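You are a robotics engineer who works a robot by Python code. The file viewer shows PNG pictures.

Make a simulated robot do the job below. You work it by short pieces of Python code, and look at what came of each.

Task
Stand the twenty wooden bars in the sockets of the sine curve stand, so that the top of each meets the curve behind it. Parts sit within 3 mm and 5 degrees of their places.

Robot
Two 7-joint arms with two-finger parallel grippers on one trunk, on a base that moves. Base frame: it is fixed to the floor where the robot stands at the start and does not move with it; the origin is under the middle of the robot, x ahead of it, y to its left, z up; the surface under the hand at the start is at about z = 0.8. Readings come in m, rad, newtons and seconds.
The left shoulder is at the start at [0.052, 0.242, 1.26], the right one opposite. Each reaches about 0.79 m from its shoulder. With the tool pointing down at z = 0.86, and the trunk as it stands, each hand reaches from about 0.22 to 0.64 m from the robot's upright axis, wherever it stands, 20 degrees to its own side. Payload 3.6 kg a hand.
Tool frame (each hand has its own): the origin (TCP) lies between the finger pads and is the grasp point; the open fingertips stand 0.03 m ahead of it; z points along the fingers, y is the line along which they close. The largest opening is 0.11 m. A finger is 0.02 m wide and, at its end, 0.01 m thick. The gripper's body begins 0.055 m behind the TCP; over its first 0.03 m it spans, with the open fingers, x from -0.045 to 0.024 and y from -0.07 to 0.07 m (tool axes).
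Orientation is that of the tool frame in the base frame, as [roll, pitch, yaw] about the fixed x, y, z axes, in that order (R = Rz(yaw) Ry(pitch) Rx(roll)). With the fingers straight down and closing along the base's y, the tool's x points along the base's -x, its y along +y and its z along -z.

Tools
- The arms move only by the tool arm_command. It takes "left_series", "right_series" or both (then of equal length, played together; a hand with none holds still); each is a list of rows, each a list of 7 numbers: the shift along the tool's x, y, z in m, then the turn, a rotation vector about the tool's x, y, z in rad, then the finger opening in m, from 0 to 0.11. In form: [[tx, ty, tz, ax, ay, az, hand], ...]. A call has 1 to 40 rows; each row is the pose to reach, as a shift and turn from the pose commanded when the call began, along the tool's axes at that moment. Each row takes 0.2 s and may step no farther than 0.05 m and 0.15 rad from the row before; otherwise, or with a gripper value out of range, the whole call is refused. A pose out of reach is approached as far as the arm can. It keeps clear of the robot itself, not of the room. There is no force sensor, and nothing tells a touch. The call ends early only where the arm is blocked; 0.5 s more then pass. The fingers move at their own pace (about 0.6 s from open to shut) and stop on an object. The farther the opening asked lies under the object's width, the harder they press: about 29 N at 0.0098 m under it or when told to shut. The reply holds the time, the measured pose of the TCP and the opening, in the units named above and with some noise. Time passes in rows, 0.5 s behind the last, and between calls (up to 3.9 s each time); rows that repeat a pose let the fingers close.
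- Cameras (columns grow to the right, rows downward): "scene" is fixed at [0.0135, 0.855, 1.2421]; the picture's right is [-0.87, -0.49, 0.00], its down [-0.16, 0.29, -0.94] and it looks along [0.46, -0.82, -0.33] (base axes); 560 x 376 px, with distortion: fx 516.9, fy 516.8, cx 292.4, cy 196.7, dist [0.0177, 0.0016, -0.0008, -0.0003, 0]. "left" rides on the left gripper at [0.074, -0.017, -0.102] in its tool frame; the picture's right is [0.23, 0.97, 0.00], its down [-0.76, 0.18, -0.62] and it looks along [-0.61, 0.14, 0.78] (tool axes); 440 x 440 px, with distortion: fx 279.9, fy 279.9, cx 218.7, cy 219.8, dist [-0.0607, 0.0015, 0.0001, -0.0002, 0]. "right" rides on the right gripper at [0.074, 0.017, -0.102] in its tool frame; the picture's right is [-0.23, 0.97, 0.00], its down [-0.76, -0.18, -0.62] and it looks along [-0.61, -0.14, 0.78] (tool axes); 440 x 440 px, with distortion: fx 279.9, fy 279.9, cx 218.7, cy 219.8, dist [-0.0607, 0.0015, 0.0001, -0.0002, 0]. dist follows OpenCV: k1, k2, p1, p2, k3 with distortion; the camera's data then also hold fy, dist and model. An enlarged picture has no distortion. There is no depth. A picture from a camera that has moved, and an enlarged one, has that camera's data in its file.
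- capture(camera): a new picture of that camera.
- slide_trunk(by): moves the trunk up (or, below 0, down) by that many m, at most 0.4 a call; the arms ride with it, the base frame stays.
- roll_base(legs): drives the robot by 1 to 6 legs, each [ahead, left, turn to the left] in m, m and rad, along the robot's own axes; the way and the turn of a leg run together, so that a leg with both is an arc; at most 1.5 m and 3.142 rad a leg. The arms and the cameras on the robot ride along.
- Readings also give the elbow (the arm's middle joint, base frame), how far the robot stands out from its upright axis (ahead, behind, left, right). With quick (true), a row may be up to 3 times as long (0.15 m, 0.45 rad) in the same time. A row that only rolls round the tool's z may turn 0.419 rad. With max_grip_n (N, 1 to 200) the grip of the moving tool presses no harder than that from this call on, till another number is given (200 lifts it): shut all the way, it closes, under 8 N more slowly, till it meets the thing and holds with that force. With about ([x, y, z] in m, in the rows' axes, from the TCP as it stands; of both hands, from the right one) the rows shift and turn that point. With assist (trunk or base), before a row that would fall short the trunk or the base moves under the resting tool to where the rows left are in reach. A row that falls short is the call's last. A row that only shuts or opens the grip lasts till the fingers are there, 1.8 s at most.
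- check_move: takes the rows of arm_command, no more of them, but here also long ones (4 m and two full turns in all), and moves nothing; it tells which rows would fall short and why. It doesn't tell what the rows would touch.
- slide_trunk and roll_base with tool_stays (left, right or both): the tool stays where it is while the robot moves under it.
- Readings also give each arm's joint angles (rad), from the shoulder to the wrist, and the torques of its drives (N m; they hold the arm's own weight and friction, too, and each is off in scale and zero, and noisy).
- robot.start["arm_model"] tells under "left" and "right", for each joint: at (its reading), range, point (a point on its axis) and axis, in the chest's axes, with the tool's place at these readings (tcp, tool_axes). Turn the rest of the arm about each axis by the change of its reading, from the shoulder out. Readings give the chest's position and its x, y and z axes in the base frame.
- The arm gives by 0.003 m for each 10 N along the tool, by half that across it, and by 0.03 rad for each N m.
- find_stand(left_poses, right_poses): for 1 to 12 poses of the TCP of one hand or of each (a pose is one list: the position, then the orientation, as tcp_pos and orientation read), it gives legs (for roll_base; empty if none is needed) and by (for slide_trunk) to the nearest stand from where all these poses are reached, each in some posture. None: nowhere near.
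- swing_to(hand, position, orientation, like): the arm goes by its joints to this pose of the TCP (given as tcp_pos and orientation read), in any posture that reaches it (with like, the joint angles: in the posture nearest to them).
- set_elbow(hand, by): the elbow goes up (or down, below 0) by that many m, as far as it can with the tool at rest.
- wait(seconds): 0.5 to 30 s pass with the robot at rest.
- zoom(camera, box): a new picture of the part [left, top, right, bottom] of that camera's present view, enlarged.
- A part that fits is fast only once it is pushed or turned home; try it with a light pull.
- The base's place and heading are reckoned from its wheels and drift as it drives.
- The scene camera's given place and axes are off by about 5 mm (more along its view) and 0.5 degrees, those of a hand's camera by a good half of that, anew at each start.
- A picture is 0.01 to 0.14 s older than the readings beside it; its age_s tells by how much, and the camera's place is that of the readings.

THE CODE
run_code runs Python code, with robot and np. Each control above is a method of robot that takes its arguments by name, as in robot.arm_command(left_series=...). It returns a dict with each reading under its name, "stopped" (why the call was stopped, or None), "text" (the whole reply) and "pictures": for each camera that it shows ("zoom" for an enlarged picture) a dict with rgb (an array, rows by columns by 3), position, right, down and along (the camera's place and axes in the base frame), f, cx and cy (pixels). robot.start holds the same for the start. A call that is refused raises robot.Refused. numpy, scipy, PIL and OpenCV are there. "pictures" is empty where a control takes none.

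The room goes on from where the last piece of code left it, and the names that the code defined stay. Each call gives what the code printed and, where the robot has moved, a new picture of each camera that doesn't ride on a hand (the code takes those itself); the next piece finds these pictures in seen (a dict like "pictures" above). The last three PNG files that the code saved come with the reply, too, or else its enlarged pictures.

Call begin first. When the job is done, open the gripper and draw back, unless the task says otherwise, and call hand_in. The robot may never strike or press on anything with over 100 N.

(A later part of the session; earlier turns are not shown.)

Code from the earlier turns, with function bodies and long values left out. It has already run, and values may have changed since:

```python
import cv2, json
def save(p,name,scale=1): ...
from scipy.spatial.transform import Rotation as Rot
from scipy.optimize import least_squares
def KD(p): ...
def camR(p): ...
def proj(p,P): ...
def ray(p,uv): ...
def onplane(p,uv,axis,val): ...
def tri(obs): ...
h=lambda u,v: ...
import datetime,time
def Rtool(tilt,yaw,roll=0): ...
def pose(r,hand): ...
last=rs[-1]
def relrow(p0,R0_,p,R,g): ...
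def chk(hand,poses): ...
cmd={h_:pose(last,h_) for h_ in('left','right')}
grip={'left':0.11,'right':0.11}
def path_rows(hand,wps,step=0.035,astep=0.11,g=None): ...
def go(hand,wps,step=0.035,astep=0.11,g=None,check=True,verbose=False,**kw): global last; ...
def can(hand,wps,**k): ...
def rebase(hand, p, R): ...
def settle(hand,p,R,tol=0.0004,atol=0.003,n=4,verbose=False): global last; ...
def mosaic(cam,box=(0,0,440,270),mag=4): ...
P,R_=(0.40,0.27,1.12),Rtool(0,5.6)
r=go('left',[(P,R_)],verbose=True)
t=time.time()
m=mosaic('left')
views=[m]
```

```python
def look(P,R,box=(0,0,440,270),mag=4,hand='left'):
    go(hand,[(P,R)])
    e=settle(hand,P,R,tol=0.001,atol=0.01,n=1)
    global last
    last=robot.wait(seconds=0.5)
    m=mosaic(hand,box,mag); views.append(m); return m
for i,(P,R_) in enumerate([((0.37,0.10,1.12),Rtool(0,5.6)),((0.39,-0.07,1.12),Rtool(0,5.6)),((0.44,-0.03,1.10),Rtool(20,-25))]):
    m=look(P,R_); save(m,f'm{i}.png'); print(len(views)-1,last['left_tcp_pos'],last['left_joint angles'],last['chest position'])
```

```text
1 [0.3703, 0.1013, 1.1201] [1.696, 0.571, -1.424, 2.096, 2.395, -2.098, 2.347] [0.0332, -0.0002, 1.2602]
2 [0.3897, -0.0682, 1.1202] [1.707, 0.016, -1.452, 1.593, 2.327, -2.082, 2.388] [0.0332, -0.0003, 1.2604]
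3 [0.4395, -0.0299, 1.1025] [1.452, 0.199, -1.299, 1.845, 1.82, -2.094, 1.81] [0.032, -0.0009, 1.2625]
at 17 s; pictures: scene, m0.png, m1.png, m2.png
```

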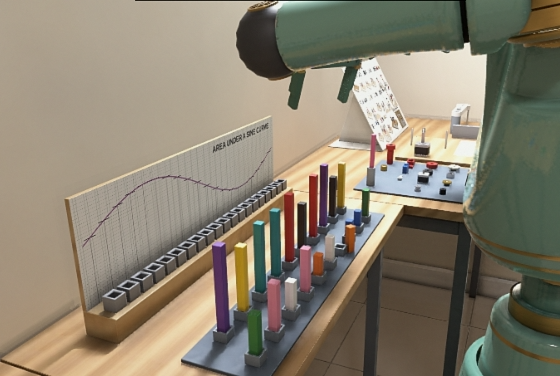

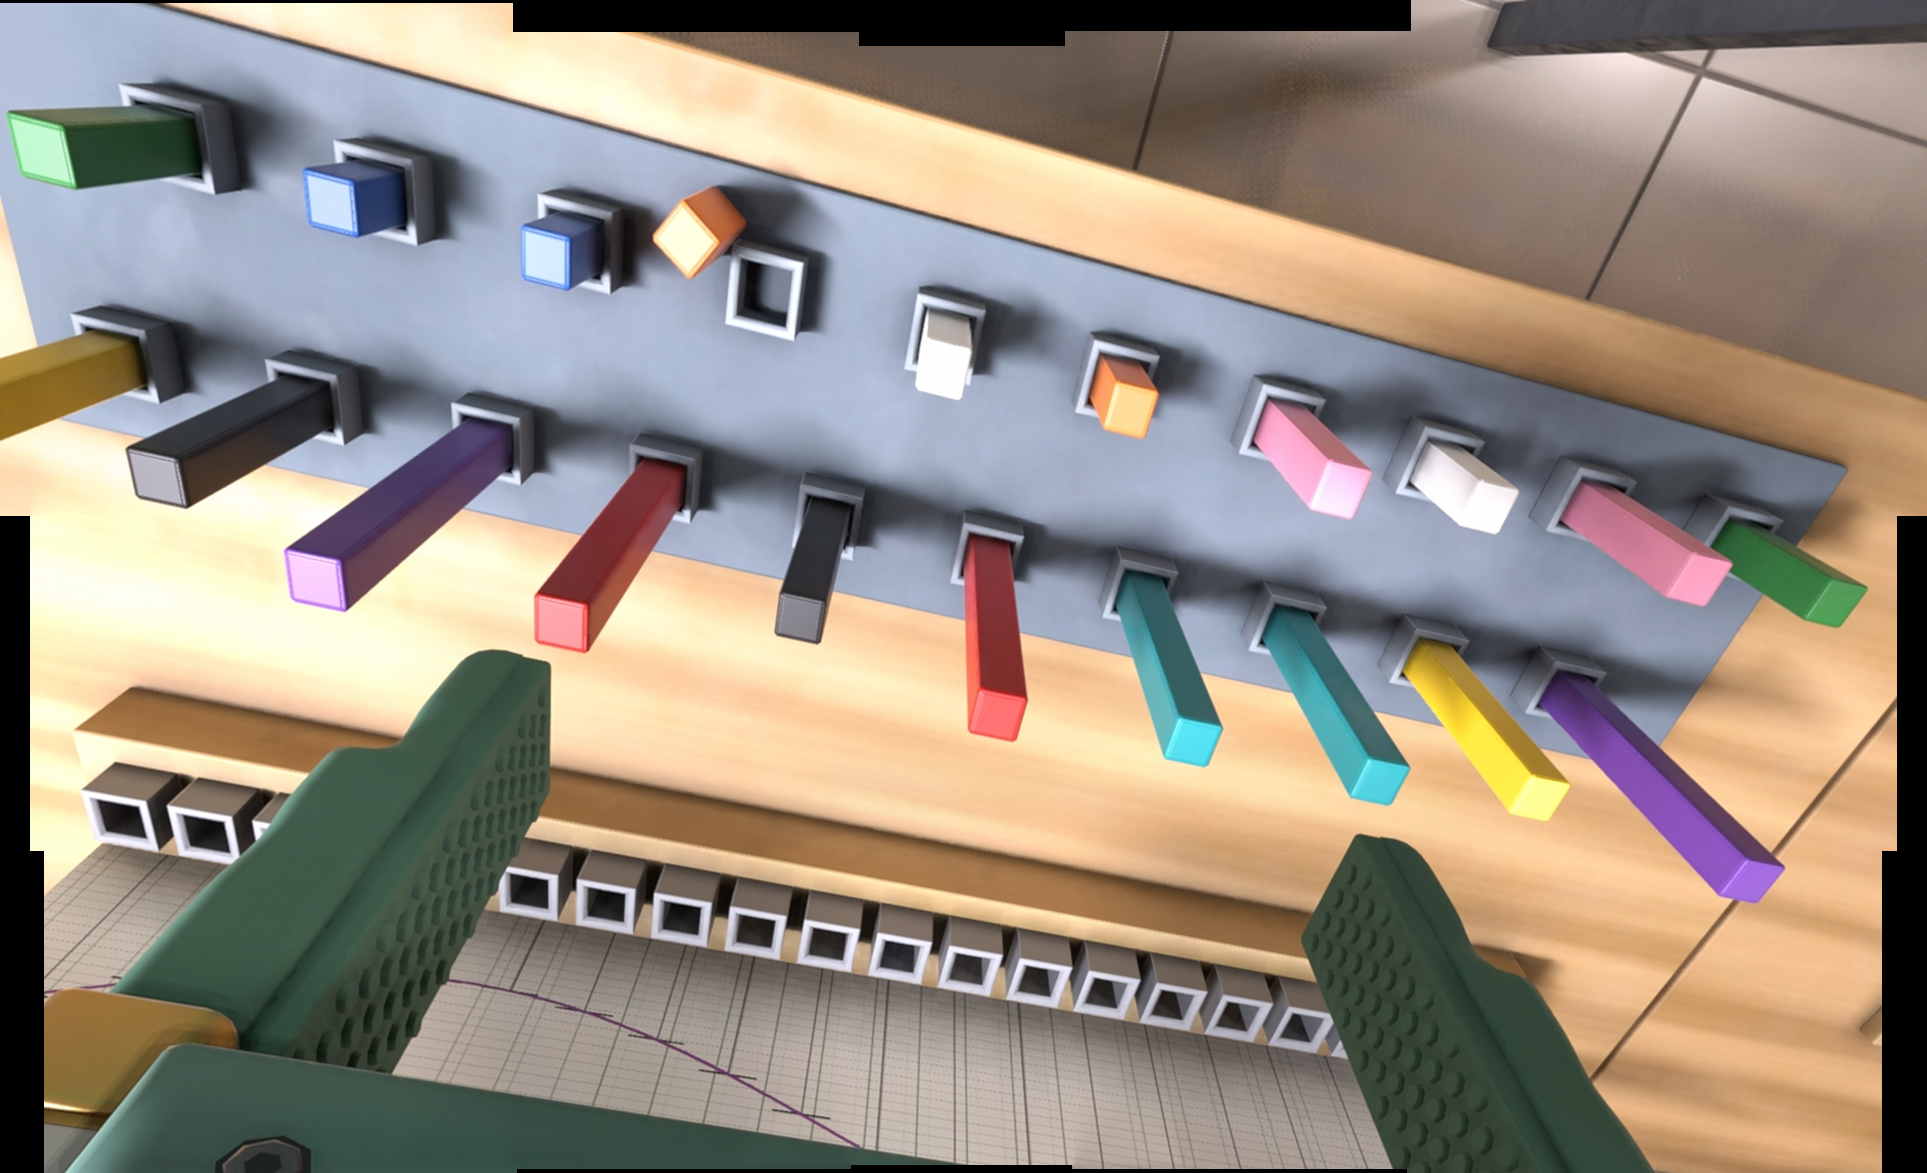

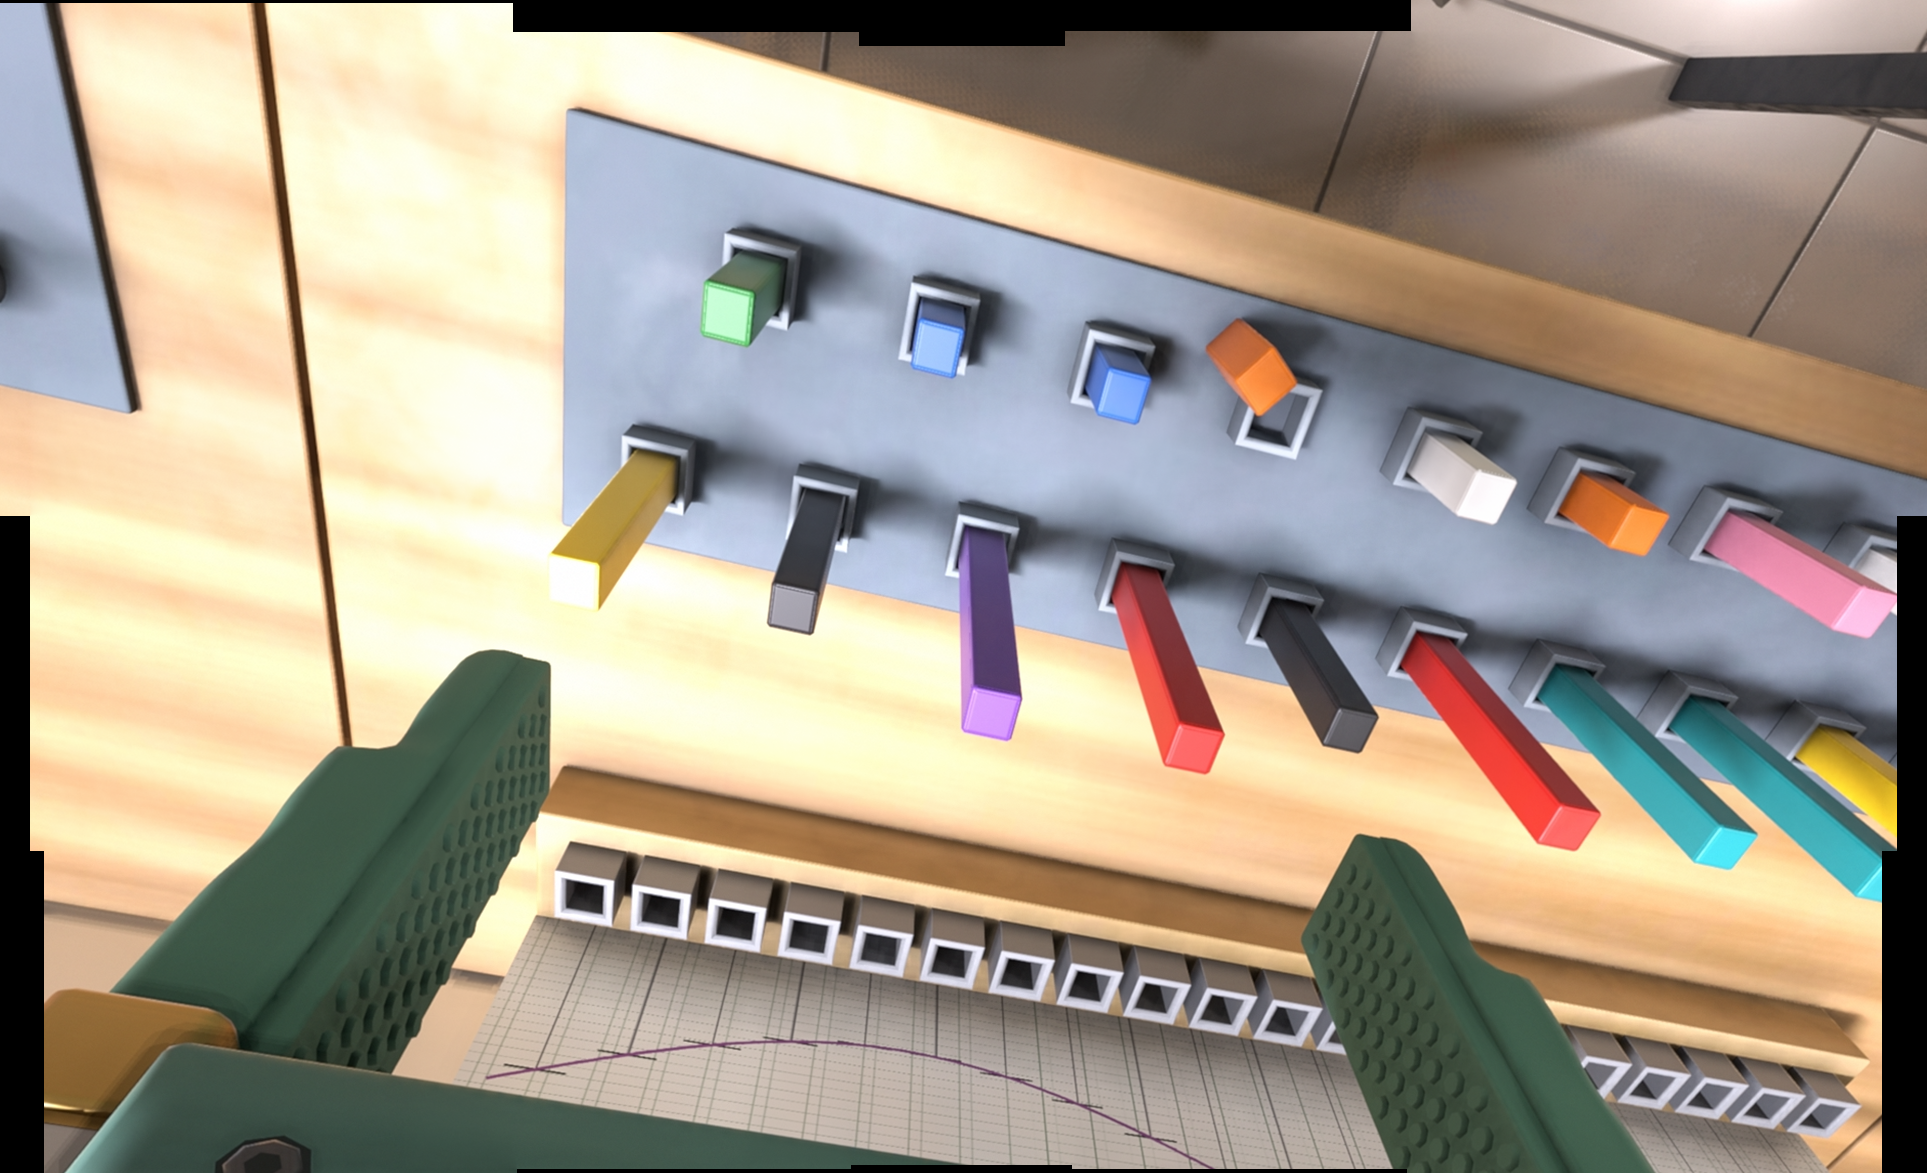

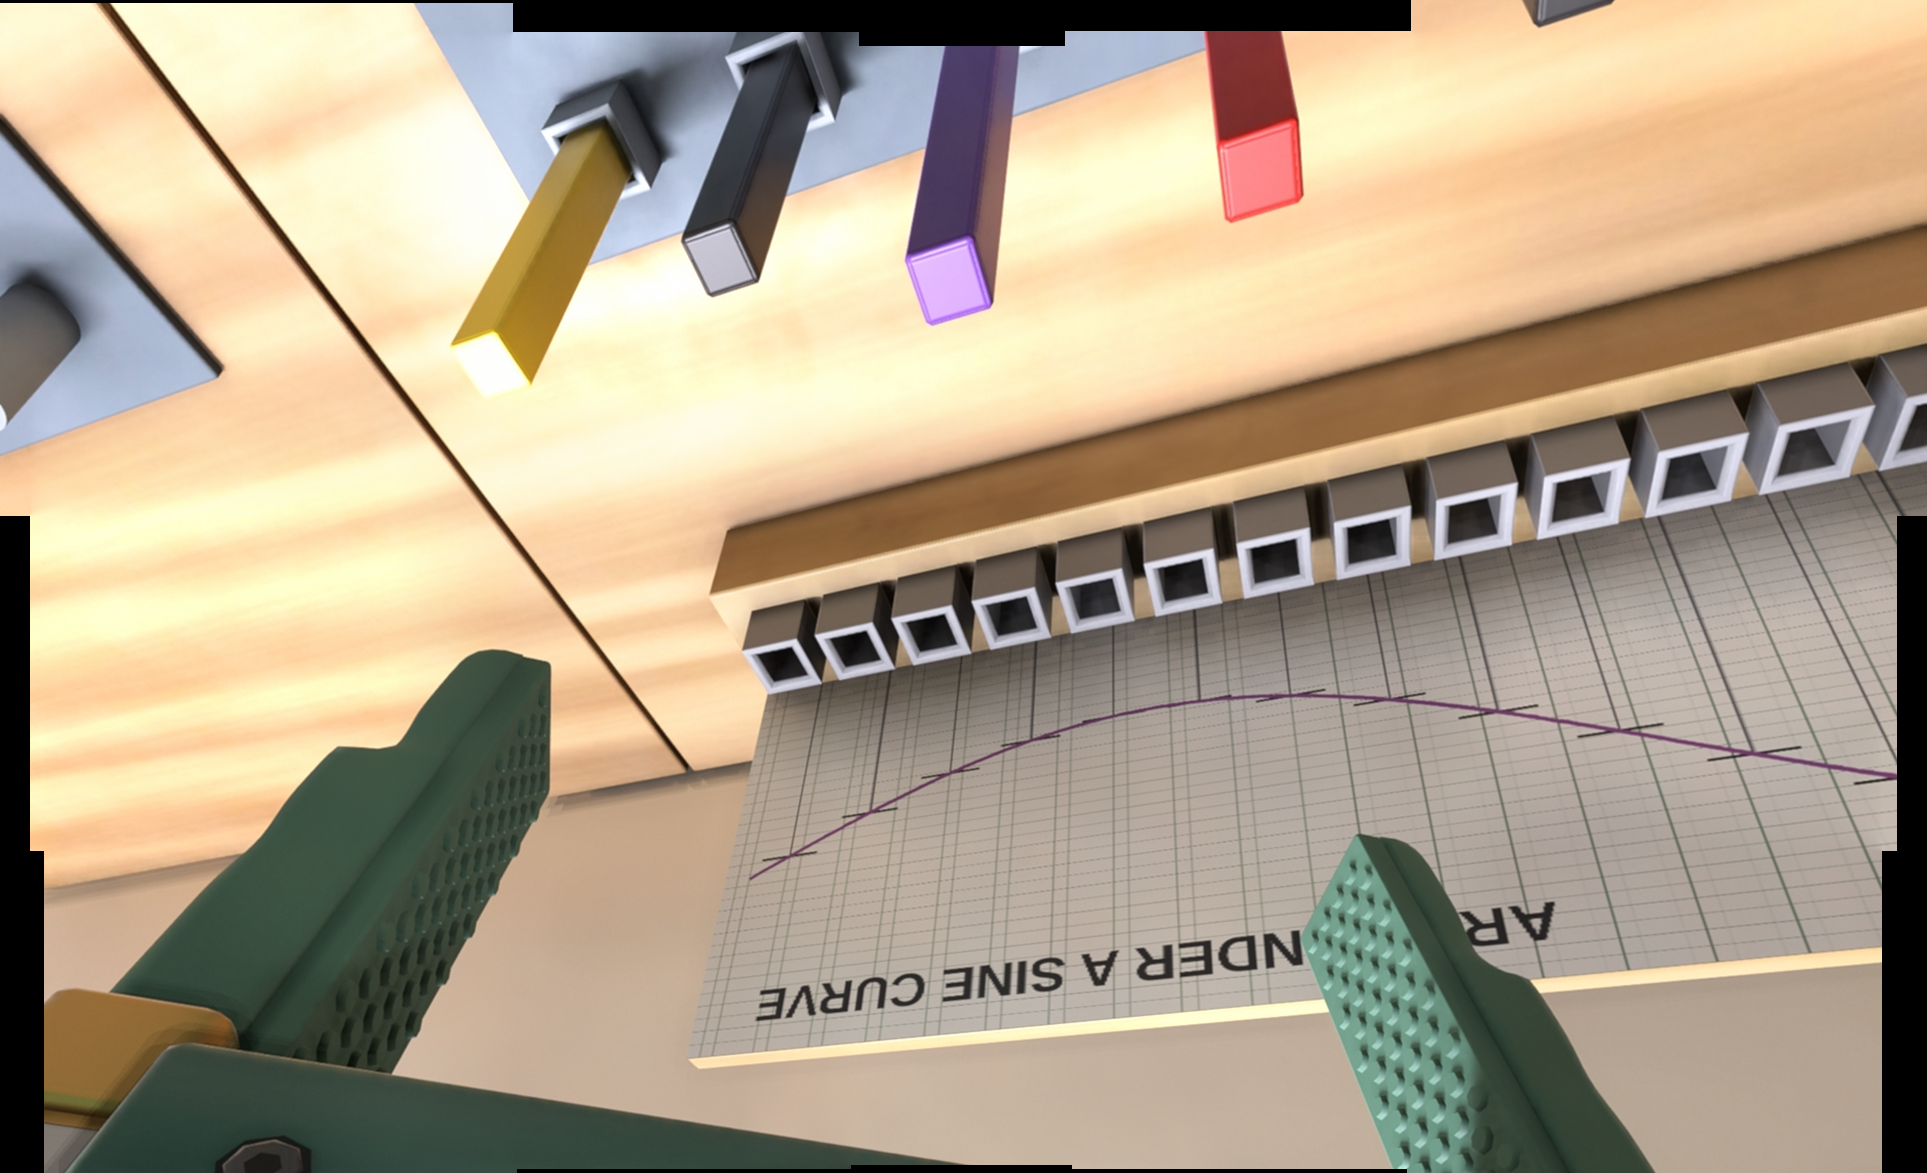

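```python
for i,(P,R_) in enumerate([((0.46,0.10,1.06),Rtool(30,5.6)),((0.44,0.30,1.06),Rtool(30,5.6)),((0.40,0.22,1.10),Rtool(10,45))]):
    m=look(P,R_); save(m,f'm{i}.png'); print(len(views)-1,last['left_tcp_pos'],last['left_joint angles'],last['chest position'],last['left_elbow'])
```

```text
4 [0.4593, 0.1017, 1.0606] [1.389, 0.534, -1.403, 2.103, 1.597, -2.147, 2.299] [0.0317, -0.0012, 1.2632] [0.3245, 0.376, 1.1902]
5 [0.44, 0.2996, 1.0607] [1.211, 1.215, -1.199, 2.293, 1.47, -1.705, 1.686] [0.0317, -0.0011, 1.2632] [0.1771, 0.5261, 1.2139]
6 [0.3995, 0.2198, 1.1] [1.641, 0.883, -1.457, 2.18, 2.227, -2.173, 2.826] [0.0317, -0.0011, 1.2632] [0.2694, 0.4636, 1.2583]
at 25 s; pictures: scene, m0.png, m1.png, m2.png
```

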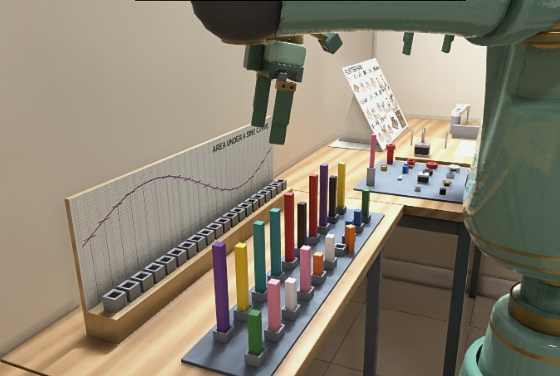

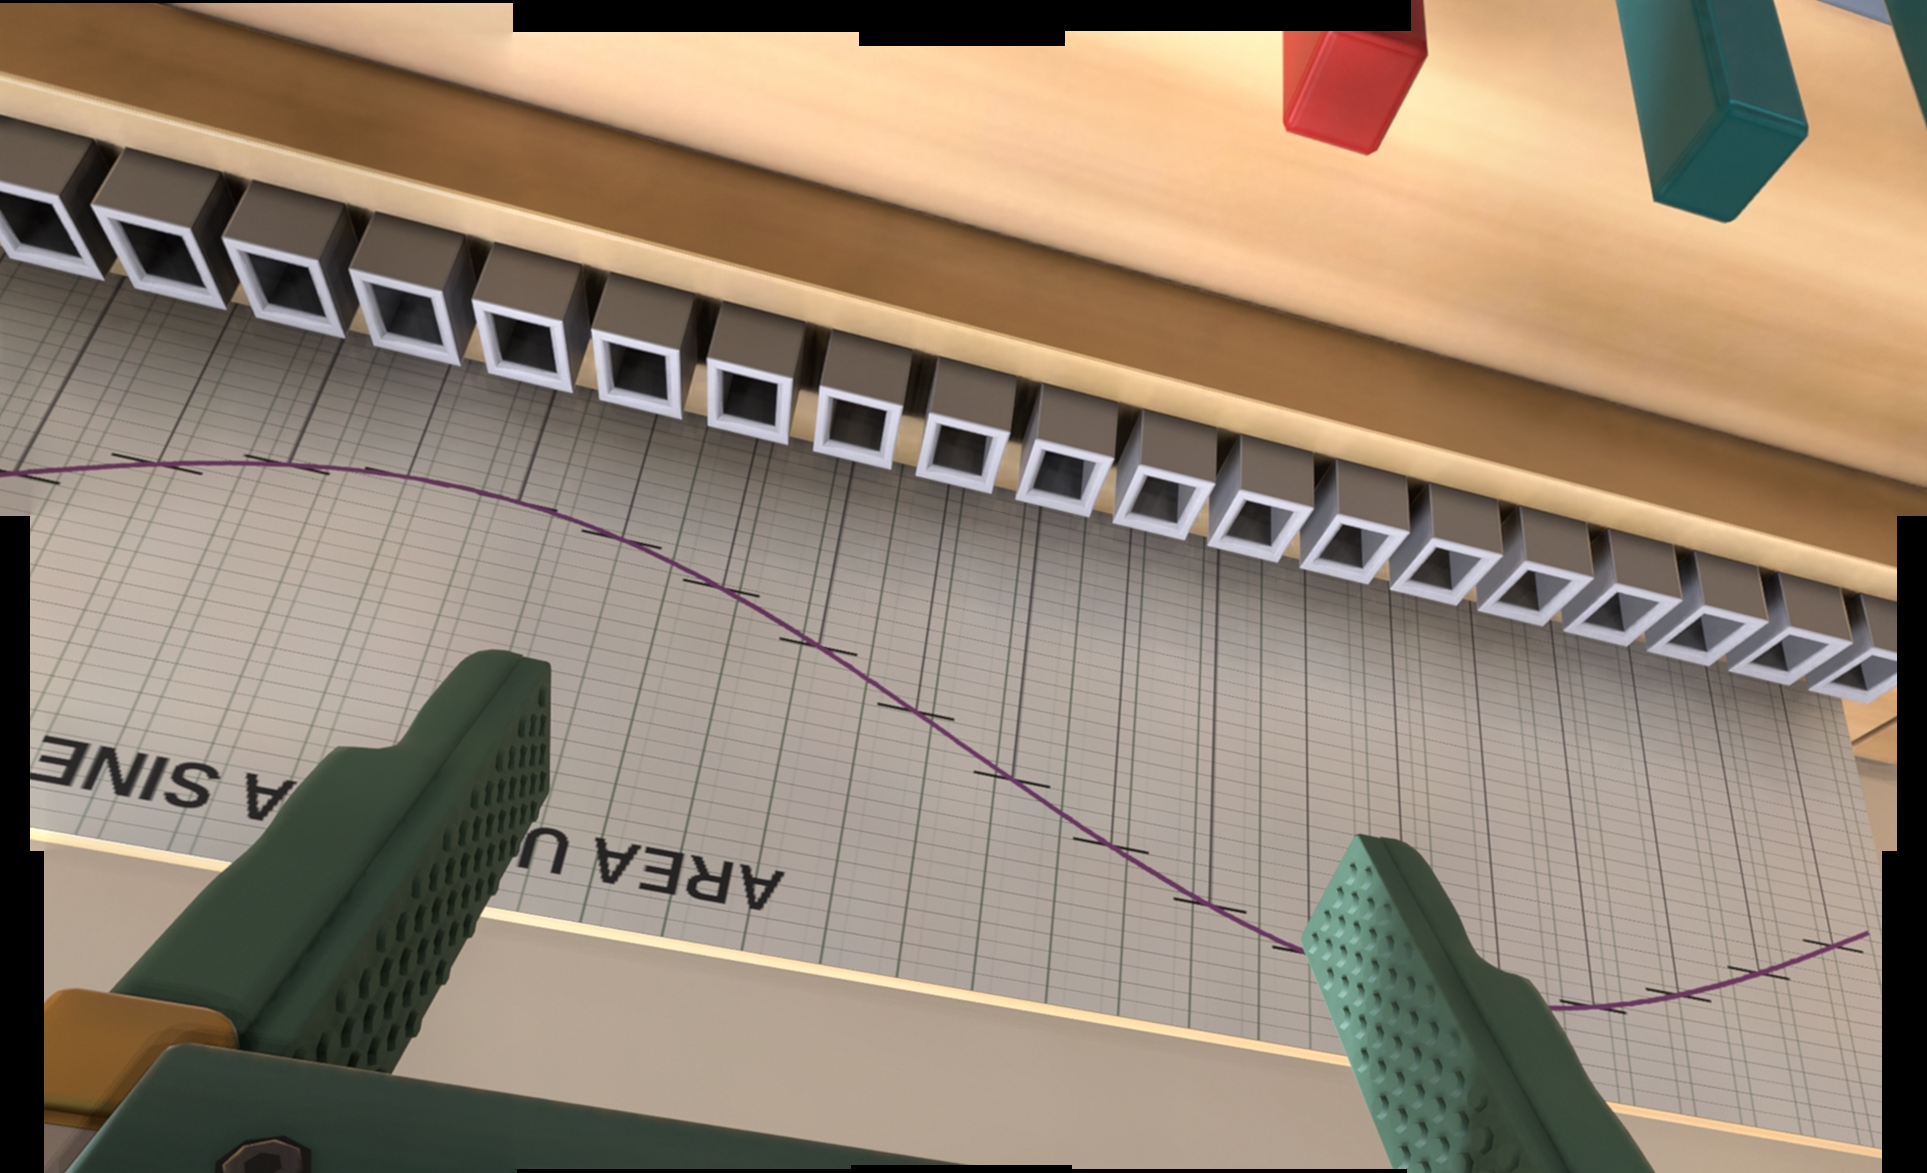

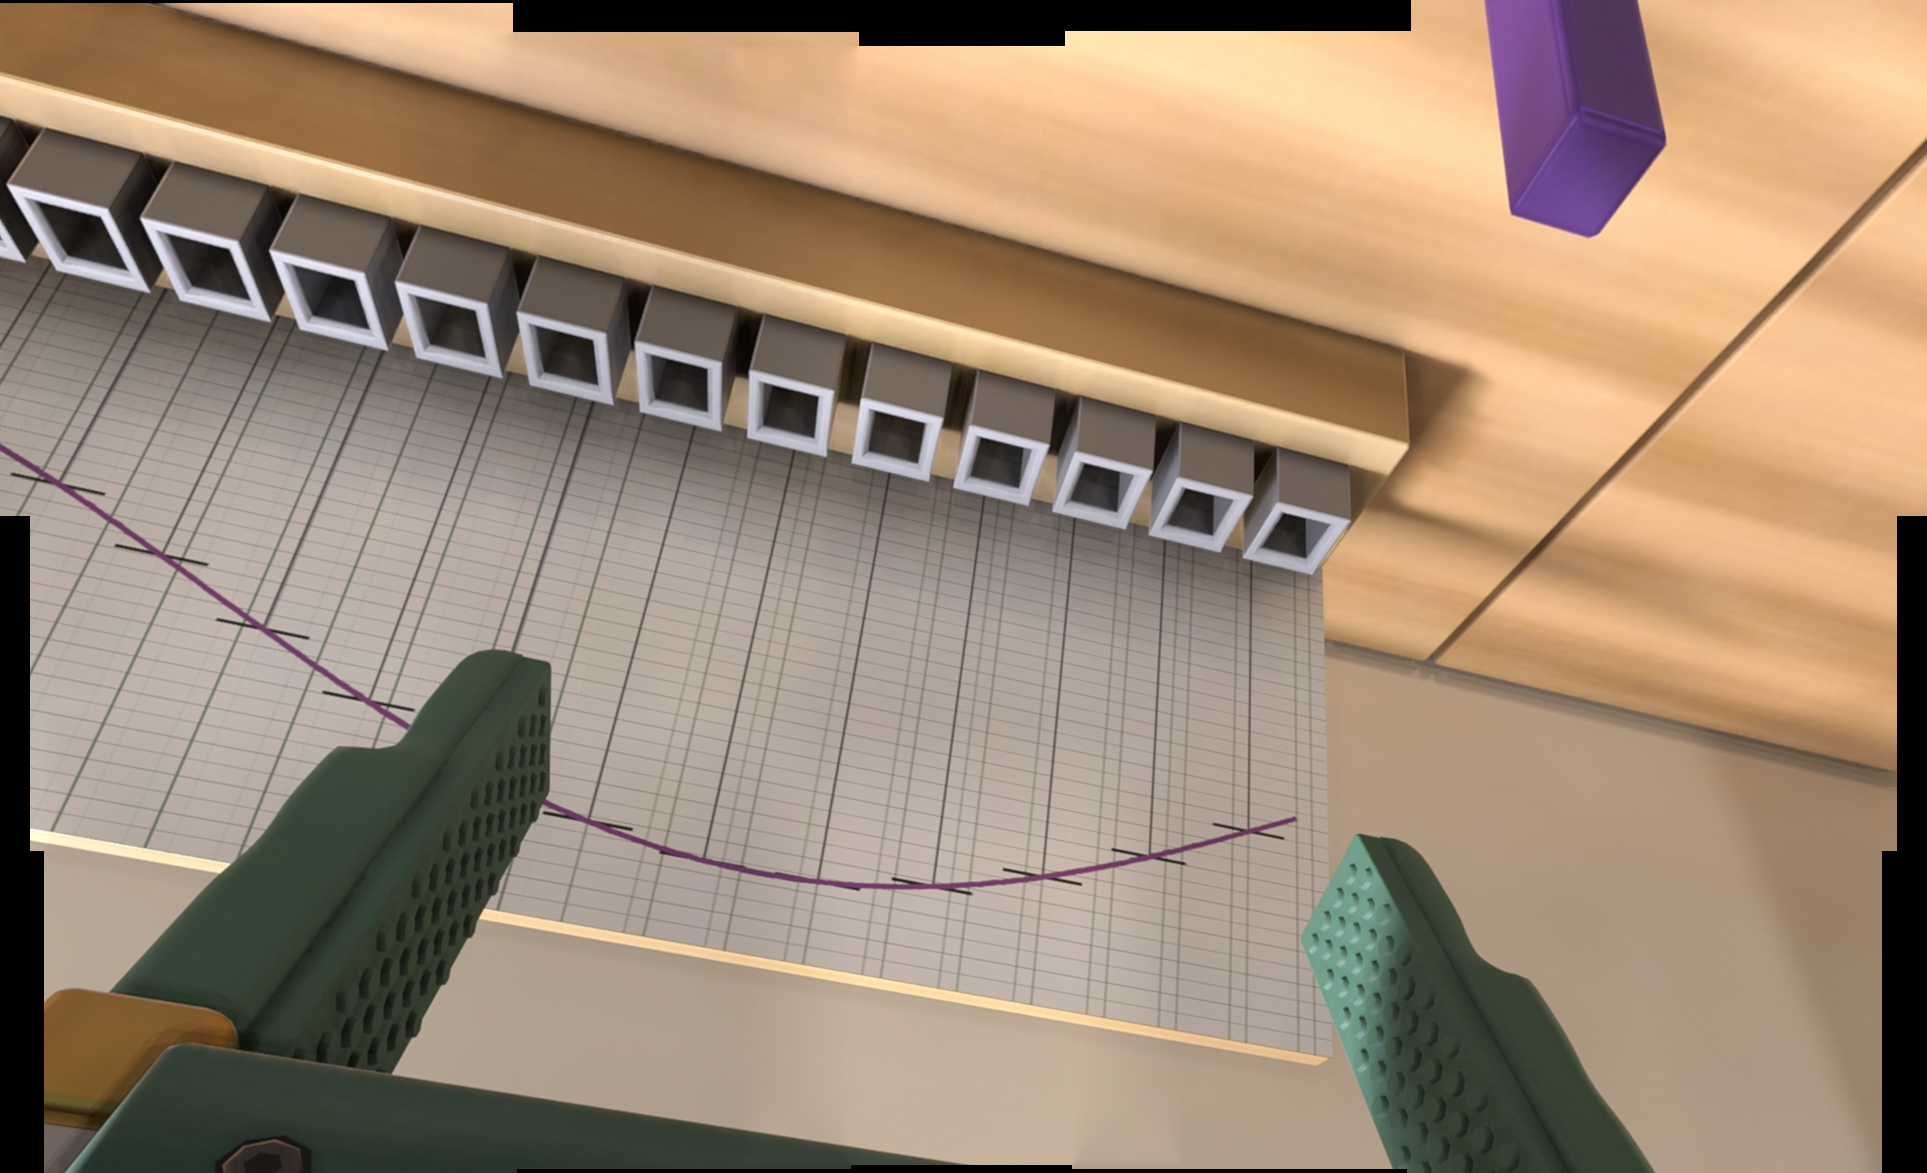

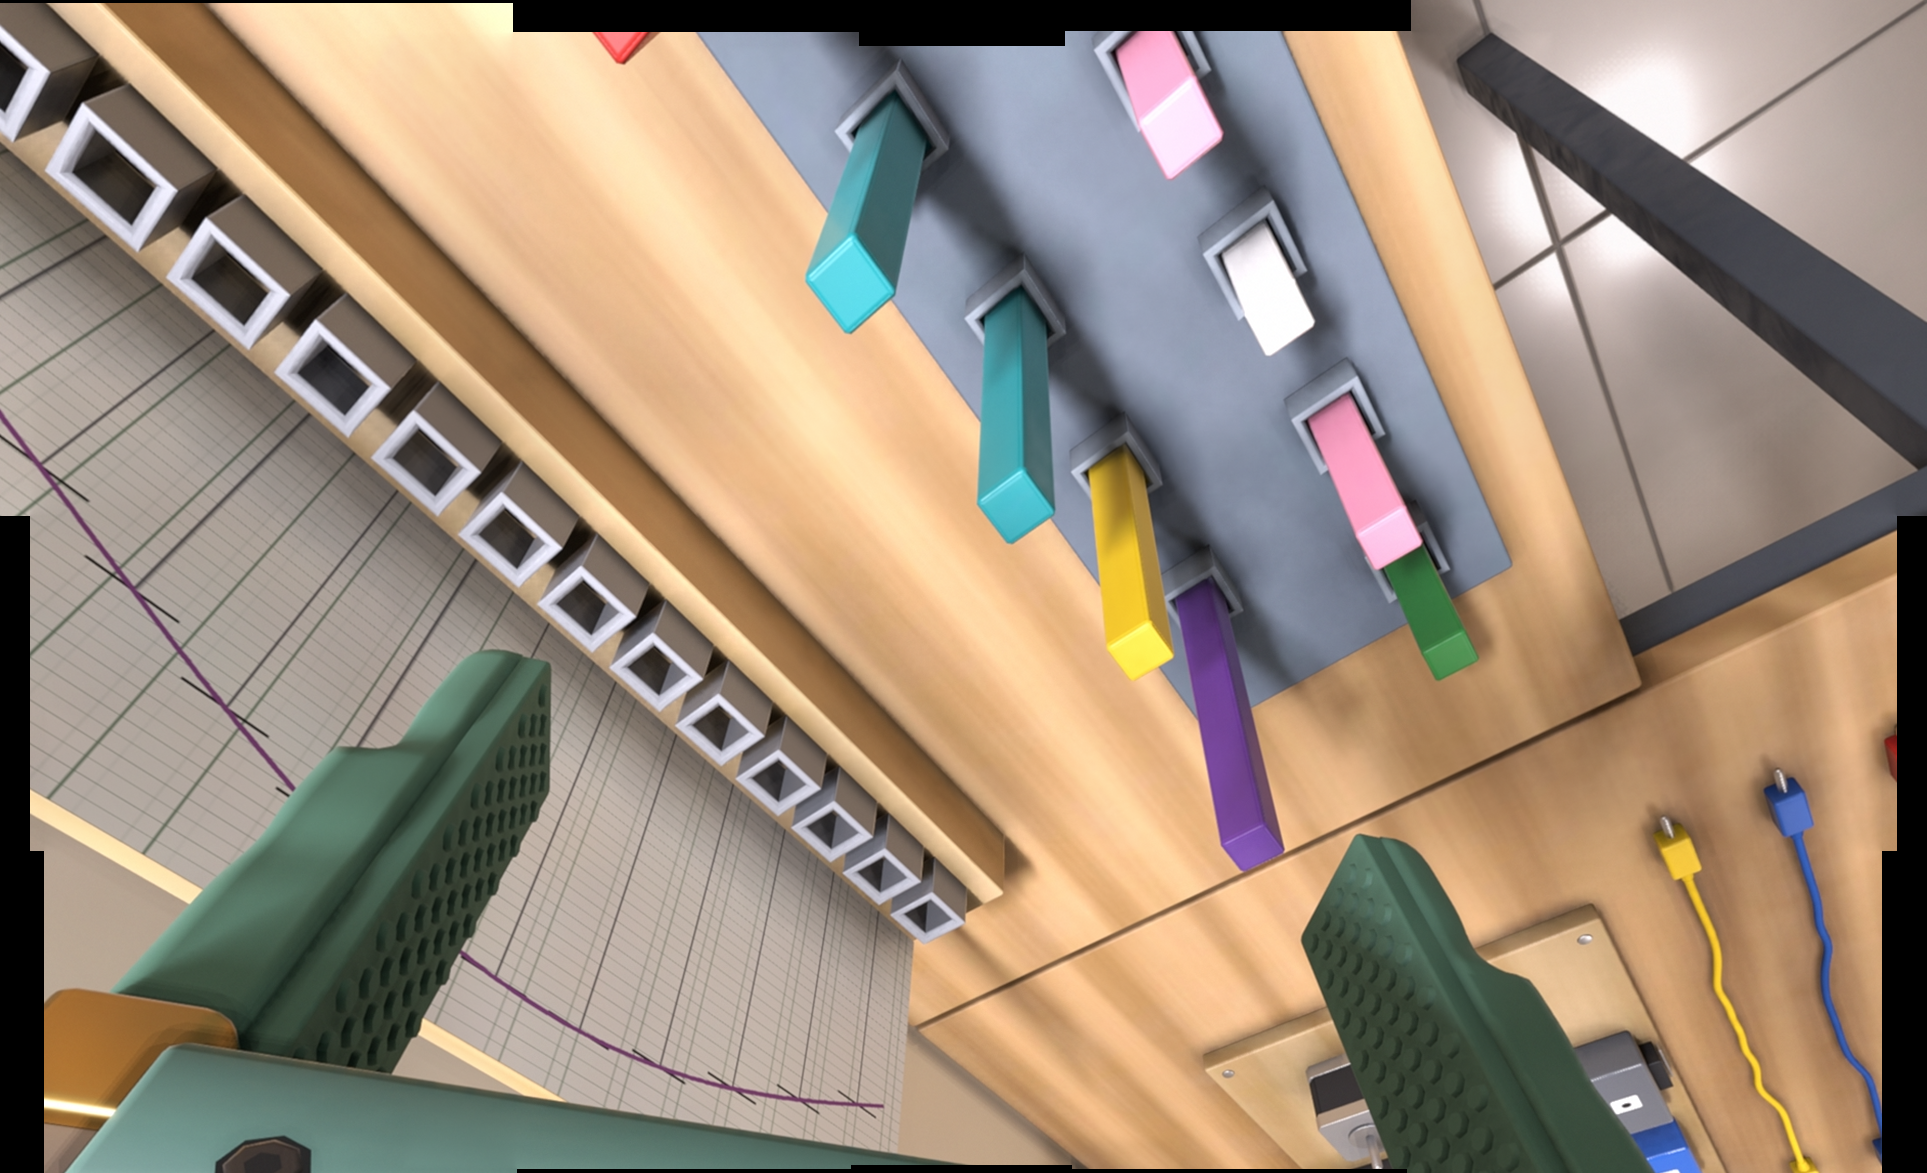

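```python
OBS={
0:dict(s1=(1180,909),s2=(1109,896),s3=(1037,883),s4=(963,870),s5=(889,856),s6=(812,841),s7=(733,826),s8=(653,811),s13=(228,734),s14=(137,717),
 B1=(1307,610),B2=(1074,520),B3=(855,484),B4=(614,426),B5=(342,374),B6=(156,283),F1=(1436,300),F2=(1246,249),F3=(1017,184),F4=(785,120),
 t1=(1189,1113),t2=(1114,1131),t3=(1031,1145),t7=(663,1109),t8=(572,1074),t9=(487,1031),t13=(182,861),t14=(104,830)),
1:dict(s20=(122,820),s19=(207,833),s15=(530,888),s14=(607,901),s13=(683,914),s12=(757,926),s11=(830,939),s10=(901,951),s9=(971,963),s8=(1039,975),s7=(1107,986),s6=(1172,998),s5=(1237,1009),
 B1=(1750,880),B2=(1538,797),B3=(1379,781),B4=(1193,741),B5=(997,714),B6=(800,618),B7=(561,622),B8=(316,578),B9=(158,476),F1=(1836,604),F2=(1701,578),F3=(1489,505),F4=(1340,487),F5=(1130,409),F6=(941,369),F7=(686,240),F8=(545,257),F9=(331,202),F10=(42,151)),
2:dict(s20=(585,897),s19=(661,909),s18=(737,921),s17=(810,933),s16=(882,945),s15=(953,957),s14=(1023,969),s13=(1091,980),s12=(1158,991),s11=(1223,1002),s10=(1287,1013),s1=(1823,1112),s2=(1769,1103),
 B4=(1726,847),B5=(1568,828),B6=(1350,729),B7=(1194,748),B8=(991,714),B9=(792,607),B10=(575,582),F4=(1865,610),F5=(1641,530),F6=(1487,495),F7=(1266,379),F8=(1122,393),F9=(937,346),F10=(728,313),
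 t20=(535,1069),t19=(626,1054),t18=(712,1044),t17=(791,1041),t14=(1006,1076),t13=(1077,1103),t12=(1150,1137)),
3:dict(s20=(782,664),s19=(855,648),s18=(932,631),s17=(1012,614),s16=(1095,596),s15=(1183,577),s14=(1275,558),s13=(1372,537),s12=(1474,515),s11=(1580,492),s10=(1694,467),s9=(1813,441),
 B7=(1260,170),B8=(949,279),B9=(720,258),B10=(491,365),
 t20=(790,856),t19=(870,812),t18=(950,772),t17=(1031,740),t16=(1113,716),t15=(1199,701),t14=(1290,695),t13=(1389,699),t12=(1498,711),t11=(1621,730),t10=(1754,753)),
4:dict(s2=(1789,655),s3=(1706,636),s4=(1622,616),s5=(1535,595),s6=(1446,572),s7=(1354,549),s8=(1260,526),s9=(1164,503),s10=(1065,478),s11=(963,454),s12=(858,428),s13=(750,402),s14=(639,374),s15=(525,346),s16=(407,317),s17=(286,287),s18=(161,256),
 B5=(1355,92),B4=(1730,160),
 t18=(157,464),t17=(287,464),t16=(408,475),t15=(519,501),t14=(622,539),t13=(721,587),t12=(818,646),t11=(916,711),t10=(1012,779),t9=(1111,845),t8=(1210,905),t4=(1593,1006),t3=(1678,995),t2=(1759,973),t1=(1833,946)),
5:dict(s1=(1296,538),s2=(1200,515),s3=(1103,491),s4=(1002,466),s5=(898,441),s6=(791,414),s7=(681,387),s8=(568,359),s9=(452,331),s10=(332,301),s11=(208,271),s12=(81,239),B1=(1588,175),
 t1=(1249,831),t2=(1149,857),t3=(1042,877),t4=(932,886),t5=(818,881),t6=(703,860),t7=(588,821),t9=(368,701),t10=(263,629),t11=(162,555),t12=(58,484)),
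6:dict(s1=(928,916),s2=(882,873),s3=(832,828),s4=(778,779),s5=(720,727),s6=(656,669),s7=(587,606),s8=(511,537),s9=(427,461),s10=(333,376),s11=(229,282),s12=(112,175),
 B4=(850,283),B3=(1016,507),B2=(1140,650),B1=(1254,846),F1=(1450,658),F2=(1390,538),F4=(1182,128),
 t1=(857,1104),t2=(798,1099),t3=(732,1088),t4=(658,1066),t5=(578,1030),t9=(225,707),t10=(132,588))}
def corr(v,he,dv=None):
    Rc=camR(v); o=np.array(v['position'])+Rc@he[:3]; Rn=Rc@Rot.from_rotvec(he[3:6]).as_matrix()
    if dv is not None:
        o=o+dv[:3]; Rn=Rot.from_rotvec(dv[3:]).as_matrix()@Rn
    w=dict(v); w.update(position=o,right=Rn[:,0],down=Rn[:,1],along=Rn[:,2]); return w
def pj(v,P):
    Pc=(np.atleast_2d(P)-v['position'])@np.array([v['right'],v['down'],v['along']]).T
    return Pc[:,:2]/Pc[:,2:]*v['f']+[v['cx'],v['cy']]
names=sorted({n for o in OBS.values() for n in o if sum(n in q for q in OBS.values())>1},key=lambda s:(s[0],int(s[1:])))
X0=np.array([tri([(views[k],np.array(o[n])) for k,o in OBS.items() if n in o])[0] for n in names])
def res(x,free=False):
    he=x[:6];X=x[6:6+3*len(names)].reshape(-1,3);out=[]
    for k,o in OBS.items():
        v=corr(views[k],he,x[6+3*len(names)+6*k:][:6] if free else None)
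        ns=[n for n in o if n in names]
        out.append((pj(v,X[[names.index(n) for n in ns]])-np.array([o[n] for n in ns])).ravel())
    if free: out.append(x[6+3*len(names):]/np.tile([.0003]*3+[.001]*3,len(OBS)))
    return np.concatenate(out)
x0=np.r_[np.zeros(6),X0.ravel()]
print('rms0',np.sqrt(np.mean(res(x0)**2)))
s=least_squares(res,x0,loss='soft_l1',x_scale=0.001)
print('rms',np.sqrt(np.mean(s.fun**2)),'he',s.x[:6]*1e3)
cov=np.linalg.inv(s.jac.T@s.jac);print(np.sqrt(np.diag(cov))[:6]*1e3)
s2=least_squares(res,np.r_[s.x,np.zeros(6*len(OBS))],loss='soft_l1',x_scale=0.001,kwargs=dict(free=True))
print('rms',np.sqrt(np.mean(s2.fun**2)),'he',s2.x[:6]*1e3);print(s2.x[6+3*len(names):].reshape(-1,6)*1e3)
HE=s.x[:6].copy();PT={n:p for n,p in zip(names,s.x[6:].reshape(-1,3))}
for n in names: print(n,PT[n])
```

```text
rms0 5.620145934702795
rms 1.8533061616603084 he [-1.0588 -2.0063 -7.1712 -2.6727  5.9088  0.482 ]
[0.3469 0.5631 0.1599 1.0311 0.6498 0.4151]
rms 1.1703436806119665 he [-1.0811 -2.3069 -4.8156  1.9328  8.9897 -1.5924]
[[ 0.2198  0.2801 -0.3751  0.1512  0.0944 -0.8828]
 [-0.9383 -0.7775  0.3795 -0.3079 -2.3248  0.2422]
 [-0.0495  0.002  -0.3216 -0.0067 -0.8775 -1.827 ]
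 [ 0.2209  0.0039 -0.0058  0.552  -0.5611 -0.0565]
 [-0.0285  0.3913  0.2714 -0.9741  4.0551  1.7717]
 [-0.295  -0.0302  0.1541 -0.4481  6.4242 -0.5943]
 [ 0.3177 -0.1565 -0.1234  0.4071 -0.1411  1.7281]]
B1 [0.3939 0.3624 0.9532]
B2 [0.3994 0.3025 0.9298]
B3 [0.4056 0.246  0.9417]
B4 [0.4116 0.1884 0.9406]
B5 [0.4177 0.1308 0.9498]
B6 [0.4244 0.0738 0.9142]
B7 [0.4308 0.0163 0.9486]
B8 [ 0.4371 -0.0417  0.9524]
B9 [ 0.4435 -0.0998  0.9099]
B10 [ 0.4487 -0.157   0.9266]
F1 [0.3271 0.3802 0.8876]
F2 [0.3323 0.3234 0.901 ]
F3 [0.3393 0.2667 0.8729]
F4 [0.3444 0.2091 0.9001]
F5 [0.3515 0.1529 0.8616]
F6 [0.3577 0.095  0.8701]
F7 [0.3521 0.0179 0.8584]
F8 [ 0.3702 -0.0204  0.8528]
F9 [ 0.3762 -0.0782  0.853 ]
F10 [ 0.3823 -0.1359  0.8804]
s1 [0.5431 0.4152 0.8652]
s2 [0.5465 0.3855 0.8652]
s3 [0.551  0.3566 0.864 ]
s4 [0.5538 0.3266 0.8644]
s5 [0.5571 0.297  0.8636]
s6 [0.5601 0.267  0.8637]
s7 [0.5628 0.2371 0.864 ]
s8 [0.566  0.2072 0.8639]
s9 [0.5688 0.1774 0.8633]
s10 [0.5717 0.1475 0.8634]
s11 [0.5747 0.1176 0.8636]
s12 [0.5776 0.088  0.8638]
s13 [0.5807 0.0582 0.8646]
s14 [0.5836 0.0283 0.8647]
s15 [ 0.5865 -0.0014  0.8649]
s16 [ 0.5893 -0.0313  0.8652]
s17 [ 0.5923 -0.0609  0.8651]
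s18 [ 0.5952 -0.0906  0.8652]
s19 [ 0.6014 -0.1208  0.863 ]
s20 [ 0.6048 -0.1504  0.8638]
t1 [0.5743 0.4194 0.9475]
t2 [0.5772 0.3893 0.9625]
t3 [0.5801 0.3589 0.9753]
t4 [0.5837 0.3296 0.984 ]
t5 [0.5872 0.2997 0.9884]
t7 [0.5924 0.2398 0.9843]
t8 [0.5956 0.2096 0.9751]
t9 [0.5989 0.18   0.9619]
t10 [0.6015 0.1503 0.9474]
t11 [0.6048 0.121  0.9318]
t12 [0.6082 0.0908 0.9168]
t13 [0.6107 0.0607 0.905 ]
t14 [0.6138 0.031  0.8958]
t15 [0.6168 0.0014 0.8904]
t16 [ 0.6195 -0.0283  0.8902]
t17 [ 0.6227 -0.0581  0.896 ]
t18 [ 0.6264 -0.0881  0.9043]
t19 [ 0.6329 -0.1184  0.9153]
t20 [ 0.6347 -0.1477  0.9316]
at 25 s; pictures: none, as the robot has not moved
```

```python
for k,o in OBS.items():
    v=corr(views[k],HE)
    print(k,' '.join(f"{n}:{np.round(pj(v,PT[n])[0]-o[n]).astype(int).tolist()}" for n in o if n in PT))
for v in views:
    p,R=v['tcp']; print(R.T@(v['position']-p)*1e3, R.T@v['along'], R.T@v['right'],v['f'],v['cx'],v['cy'])
for box in ([0,0,110,110],[165,165,275,275],[330,0,440,110],[330,160,440,270]):
    z=robot.zoom(camera='left',box=box)['pictures']['zoom'];print(box,z['f'],z['cx'],z['cy'])
```

```text
0 s1:[1, 2] s2:[0, 2] s3:[1, 3] s4:[1, 2] s5:[0, 1] s6:[0, 1] s7:[1, 1] s8:[1, 0] s13:[0, -5] s14:[0, -5] B1:[2, -1] B2:[-1, 1] B3:[0, 0] B4:[1, 0] B5:[0, 0] B6:[0, 4] F1:[-1, 4] F2:[-1, 1] F3:[0, -1] F4:[1, 1] t1:[0, 1] t2:[0, 1] t3:[1, 1] t7:[1, 0] t8:[0, -1] t9:[1, -1] t13:[0, 0] t14:[0, 0]
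1 s20:[0, 0] s19:[0, 0] s15:[-2, -1] s14:[-1, 0] s13:[-2, 0] s12:[-1, 0] s11:[-2, 0] s10:[-1, 0] s9:[-1, 1] s8:[-1, 2] s7:[-1, 3] s6:[0, 3] s5:[1, 4] B1:[1, -6] B2:[1, -4] B3:[1, -3] B4:[-2, -5] B5:[-2, -4] B6:[-2, -1] B7:[0, -1] B8:[0, -1] B9:[0, -1] F1:[2, -1] F2:[0, -2] F3:[0, 1] F4:[0, -2] F5:[0, 0] F6:[0, -1] F7:[0, -1] F8:[0, 0] F9:[0, 0] F10:[0, 1]
2 s20:[0, -2] s19:[0, -2] s18:[0, -3] s17:[1, -2] s16:[0, -1] s15:[0, 0] s14:[-1, 0] s13:[0, 2] s12:[-1, 2] s11:[0, 2] s10:[0, 3] s1:[0, 0] s2:[-2, 0] B4:[-1, -5] B5:[1, -6] B6:[2, 0] B7:[0, -3] B8:[0, -6] B9:[0, -4] B10:[0, -5] F4:[6, 0] F5:[0, 0] F6:[0, 2] F7:[0, 1] F8:[0, 0] F9:[0, 0] F10:[0, -1] t20:[0, -2] t19:[0, -3] t18:[0, -5] t17:[0, -5] t14:[0, -4] t13:[0, -4] t12:[0, -5]
3 s20:[2, 3] s19:[1, 2] s18:[-1, 0] s17:[-1, 1] s16:[0, 2] s15:[0, 3] s14:[0, 3] s13:[0, 4] s12:[0, 3] s11:[1, 3] s10:[0, 5] s9:[0, 6] B7:[0, 5] B8:[0, 4] B9:[1, 2] B10:[0, 1] t20:[0, 2] t19:[0, 1] t18:[-1, 0] t17:[-1, 0] t16:[-1, -3] t15:[-1, -2] t14:[-1, 0] t13:[-1, 0] t12:[-1, 0] t11:[-2, 0] t10:[-2, 0]
4 s2:[3, 0] s3:[1, -1] s4:[0, -1] s5:[0, -3] s6:[0, -2] s7:[1, -1] s8:[1, -1] s9:[1, -4] s10:[1, -3] s11:[1, -4] s12:[2, -3] s13:[1, -1] s14:[1, 0] s15:[1, 0] s16:[0, 0] s17:[0, 0] s18:[0, 0] B5:[0, 1] B4:[2, 7] t18:[0, 2] t17:[0, 3] t16:[0, 1] t15:[0, 1] t14:[0, 2] t13:[1, 3] t12:[2, 2] t11:[3, 2] t10:[2, 1] t9:[0, 0] t8:[0, 0] t4:[0, 0] t3:[1, 0] t2:[0, 0] t1:[0, -1]
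5 s1:[-1, -2] s2:[-2, -2] s3:[-2, -1] s4:[-2, -1] s5:[-1, -2] s6:[-1, -2] s7:[-1, -2] s8:[-1, -2] s9:[0, -5] s10:[0, -5] s11:[0, -6] s12:[0, -5] B1:[0, 1] t1:[-1, 0] t2:[-1, -1] t3:[-1, -1] t4:[0, 0] t5:[0, -1] t7:[-1, 0] t9:[0, -1] t10:[-1, -1] t11:[0, 0] t12:[0, 0]
6 s1:[1, 0] s2:[0, 2] s3:[-1, 3] s4:[0, 4] s5:[-1, 3] s6:[0, 3] s7:[-1, 4] s8:[-1, 4] s9:[0, 2] s10:[0, 3] s11:[0, 3] s12:[0, 4] B4:[-2, 0] B3:[0, 0] B2:[0, 0] B1:[-1, -1] F1:[0, 0] F2:[0, 0] F4:[-3, -1] t1:[0, 0] t2:[0, 0] t3:[0, 0] t4:[0, 1] t5:[0, 1] t9:[-2, 2] t10:[0, 4]
[  74.4784  -16.7745 -104.9646] [-0.6065  0.1412  0.7824] [0.2281 0.9737 0.0012] 1119.6 956.4111550846274 964.0028548530305
[  74.6993  -15.6819 -105.4752] [-0.6084  0.1427  0.7808] [ 0.2281  0.9737 -0.0003] 1119.6 956.4111550846274 964.0028548530305
[  73.1674  -17.3043 -105.5103] [-0.6069  0.1426  0.7819] [0.2304 0.9731 0.0014] 1119.6 956.4111550846274 964.0028548530305
[  74.9744  -16.6683 -103.4835] [-0.6067  0.1386  0.7827] [0.2261 0.9741 0.0027] 1119.6 956.4111550846274 964.0028548530305
[  73.495   -17.6409 -104.2838] [-0.6057  0.1427  0.7827] [ 0.2272  0.9739 -0.0016] 1119.6 956.4111550846274 964.0028548530305
[  73.3201  -16.4769 -104.2129] [-0.6063  0.1421  0.7824] [ 0.2281  0.9736 -0.0002] 1119.6 956.4111550846274 964.0028548530305
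[  73.077   -16.8571 -103.9544] [-0.6064  0.1409  0.7827] [ 0.2245  0.9745 -0.0014] 1119.6 956.4111550846274 964.0028548530305
[0, 0, 110, 110] 957.8 818.5 822.8
[165, 165, 275, 275] 1113.6 214.6 219.2
[330, 0, 440, 110] 953.9 -387.2 821.5
[330, 160, 440, 270] 1033.7 -415.3 238.6
at 25 s; pictures: 189_zoom.png, 190_zoom.png, 191_zoom.png
```

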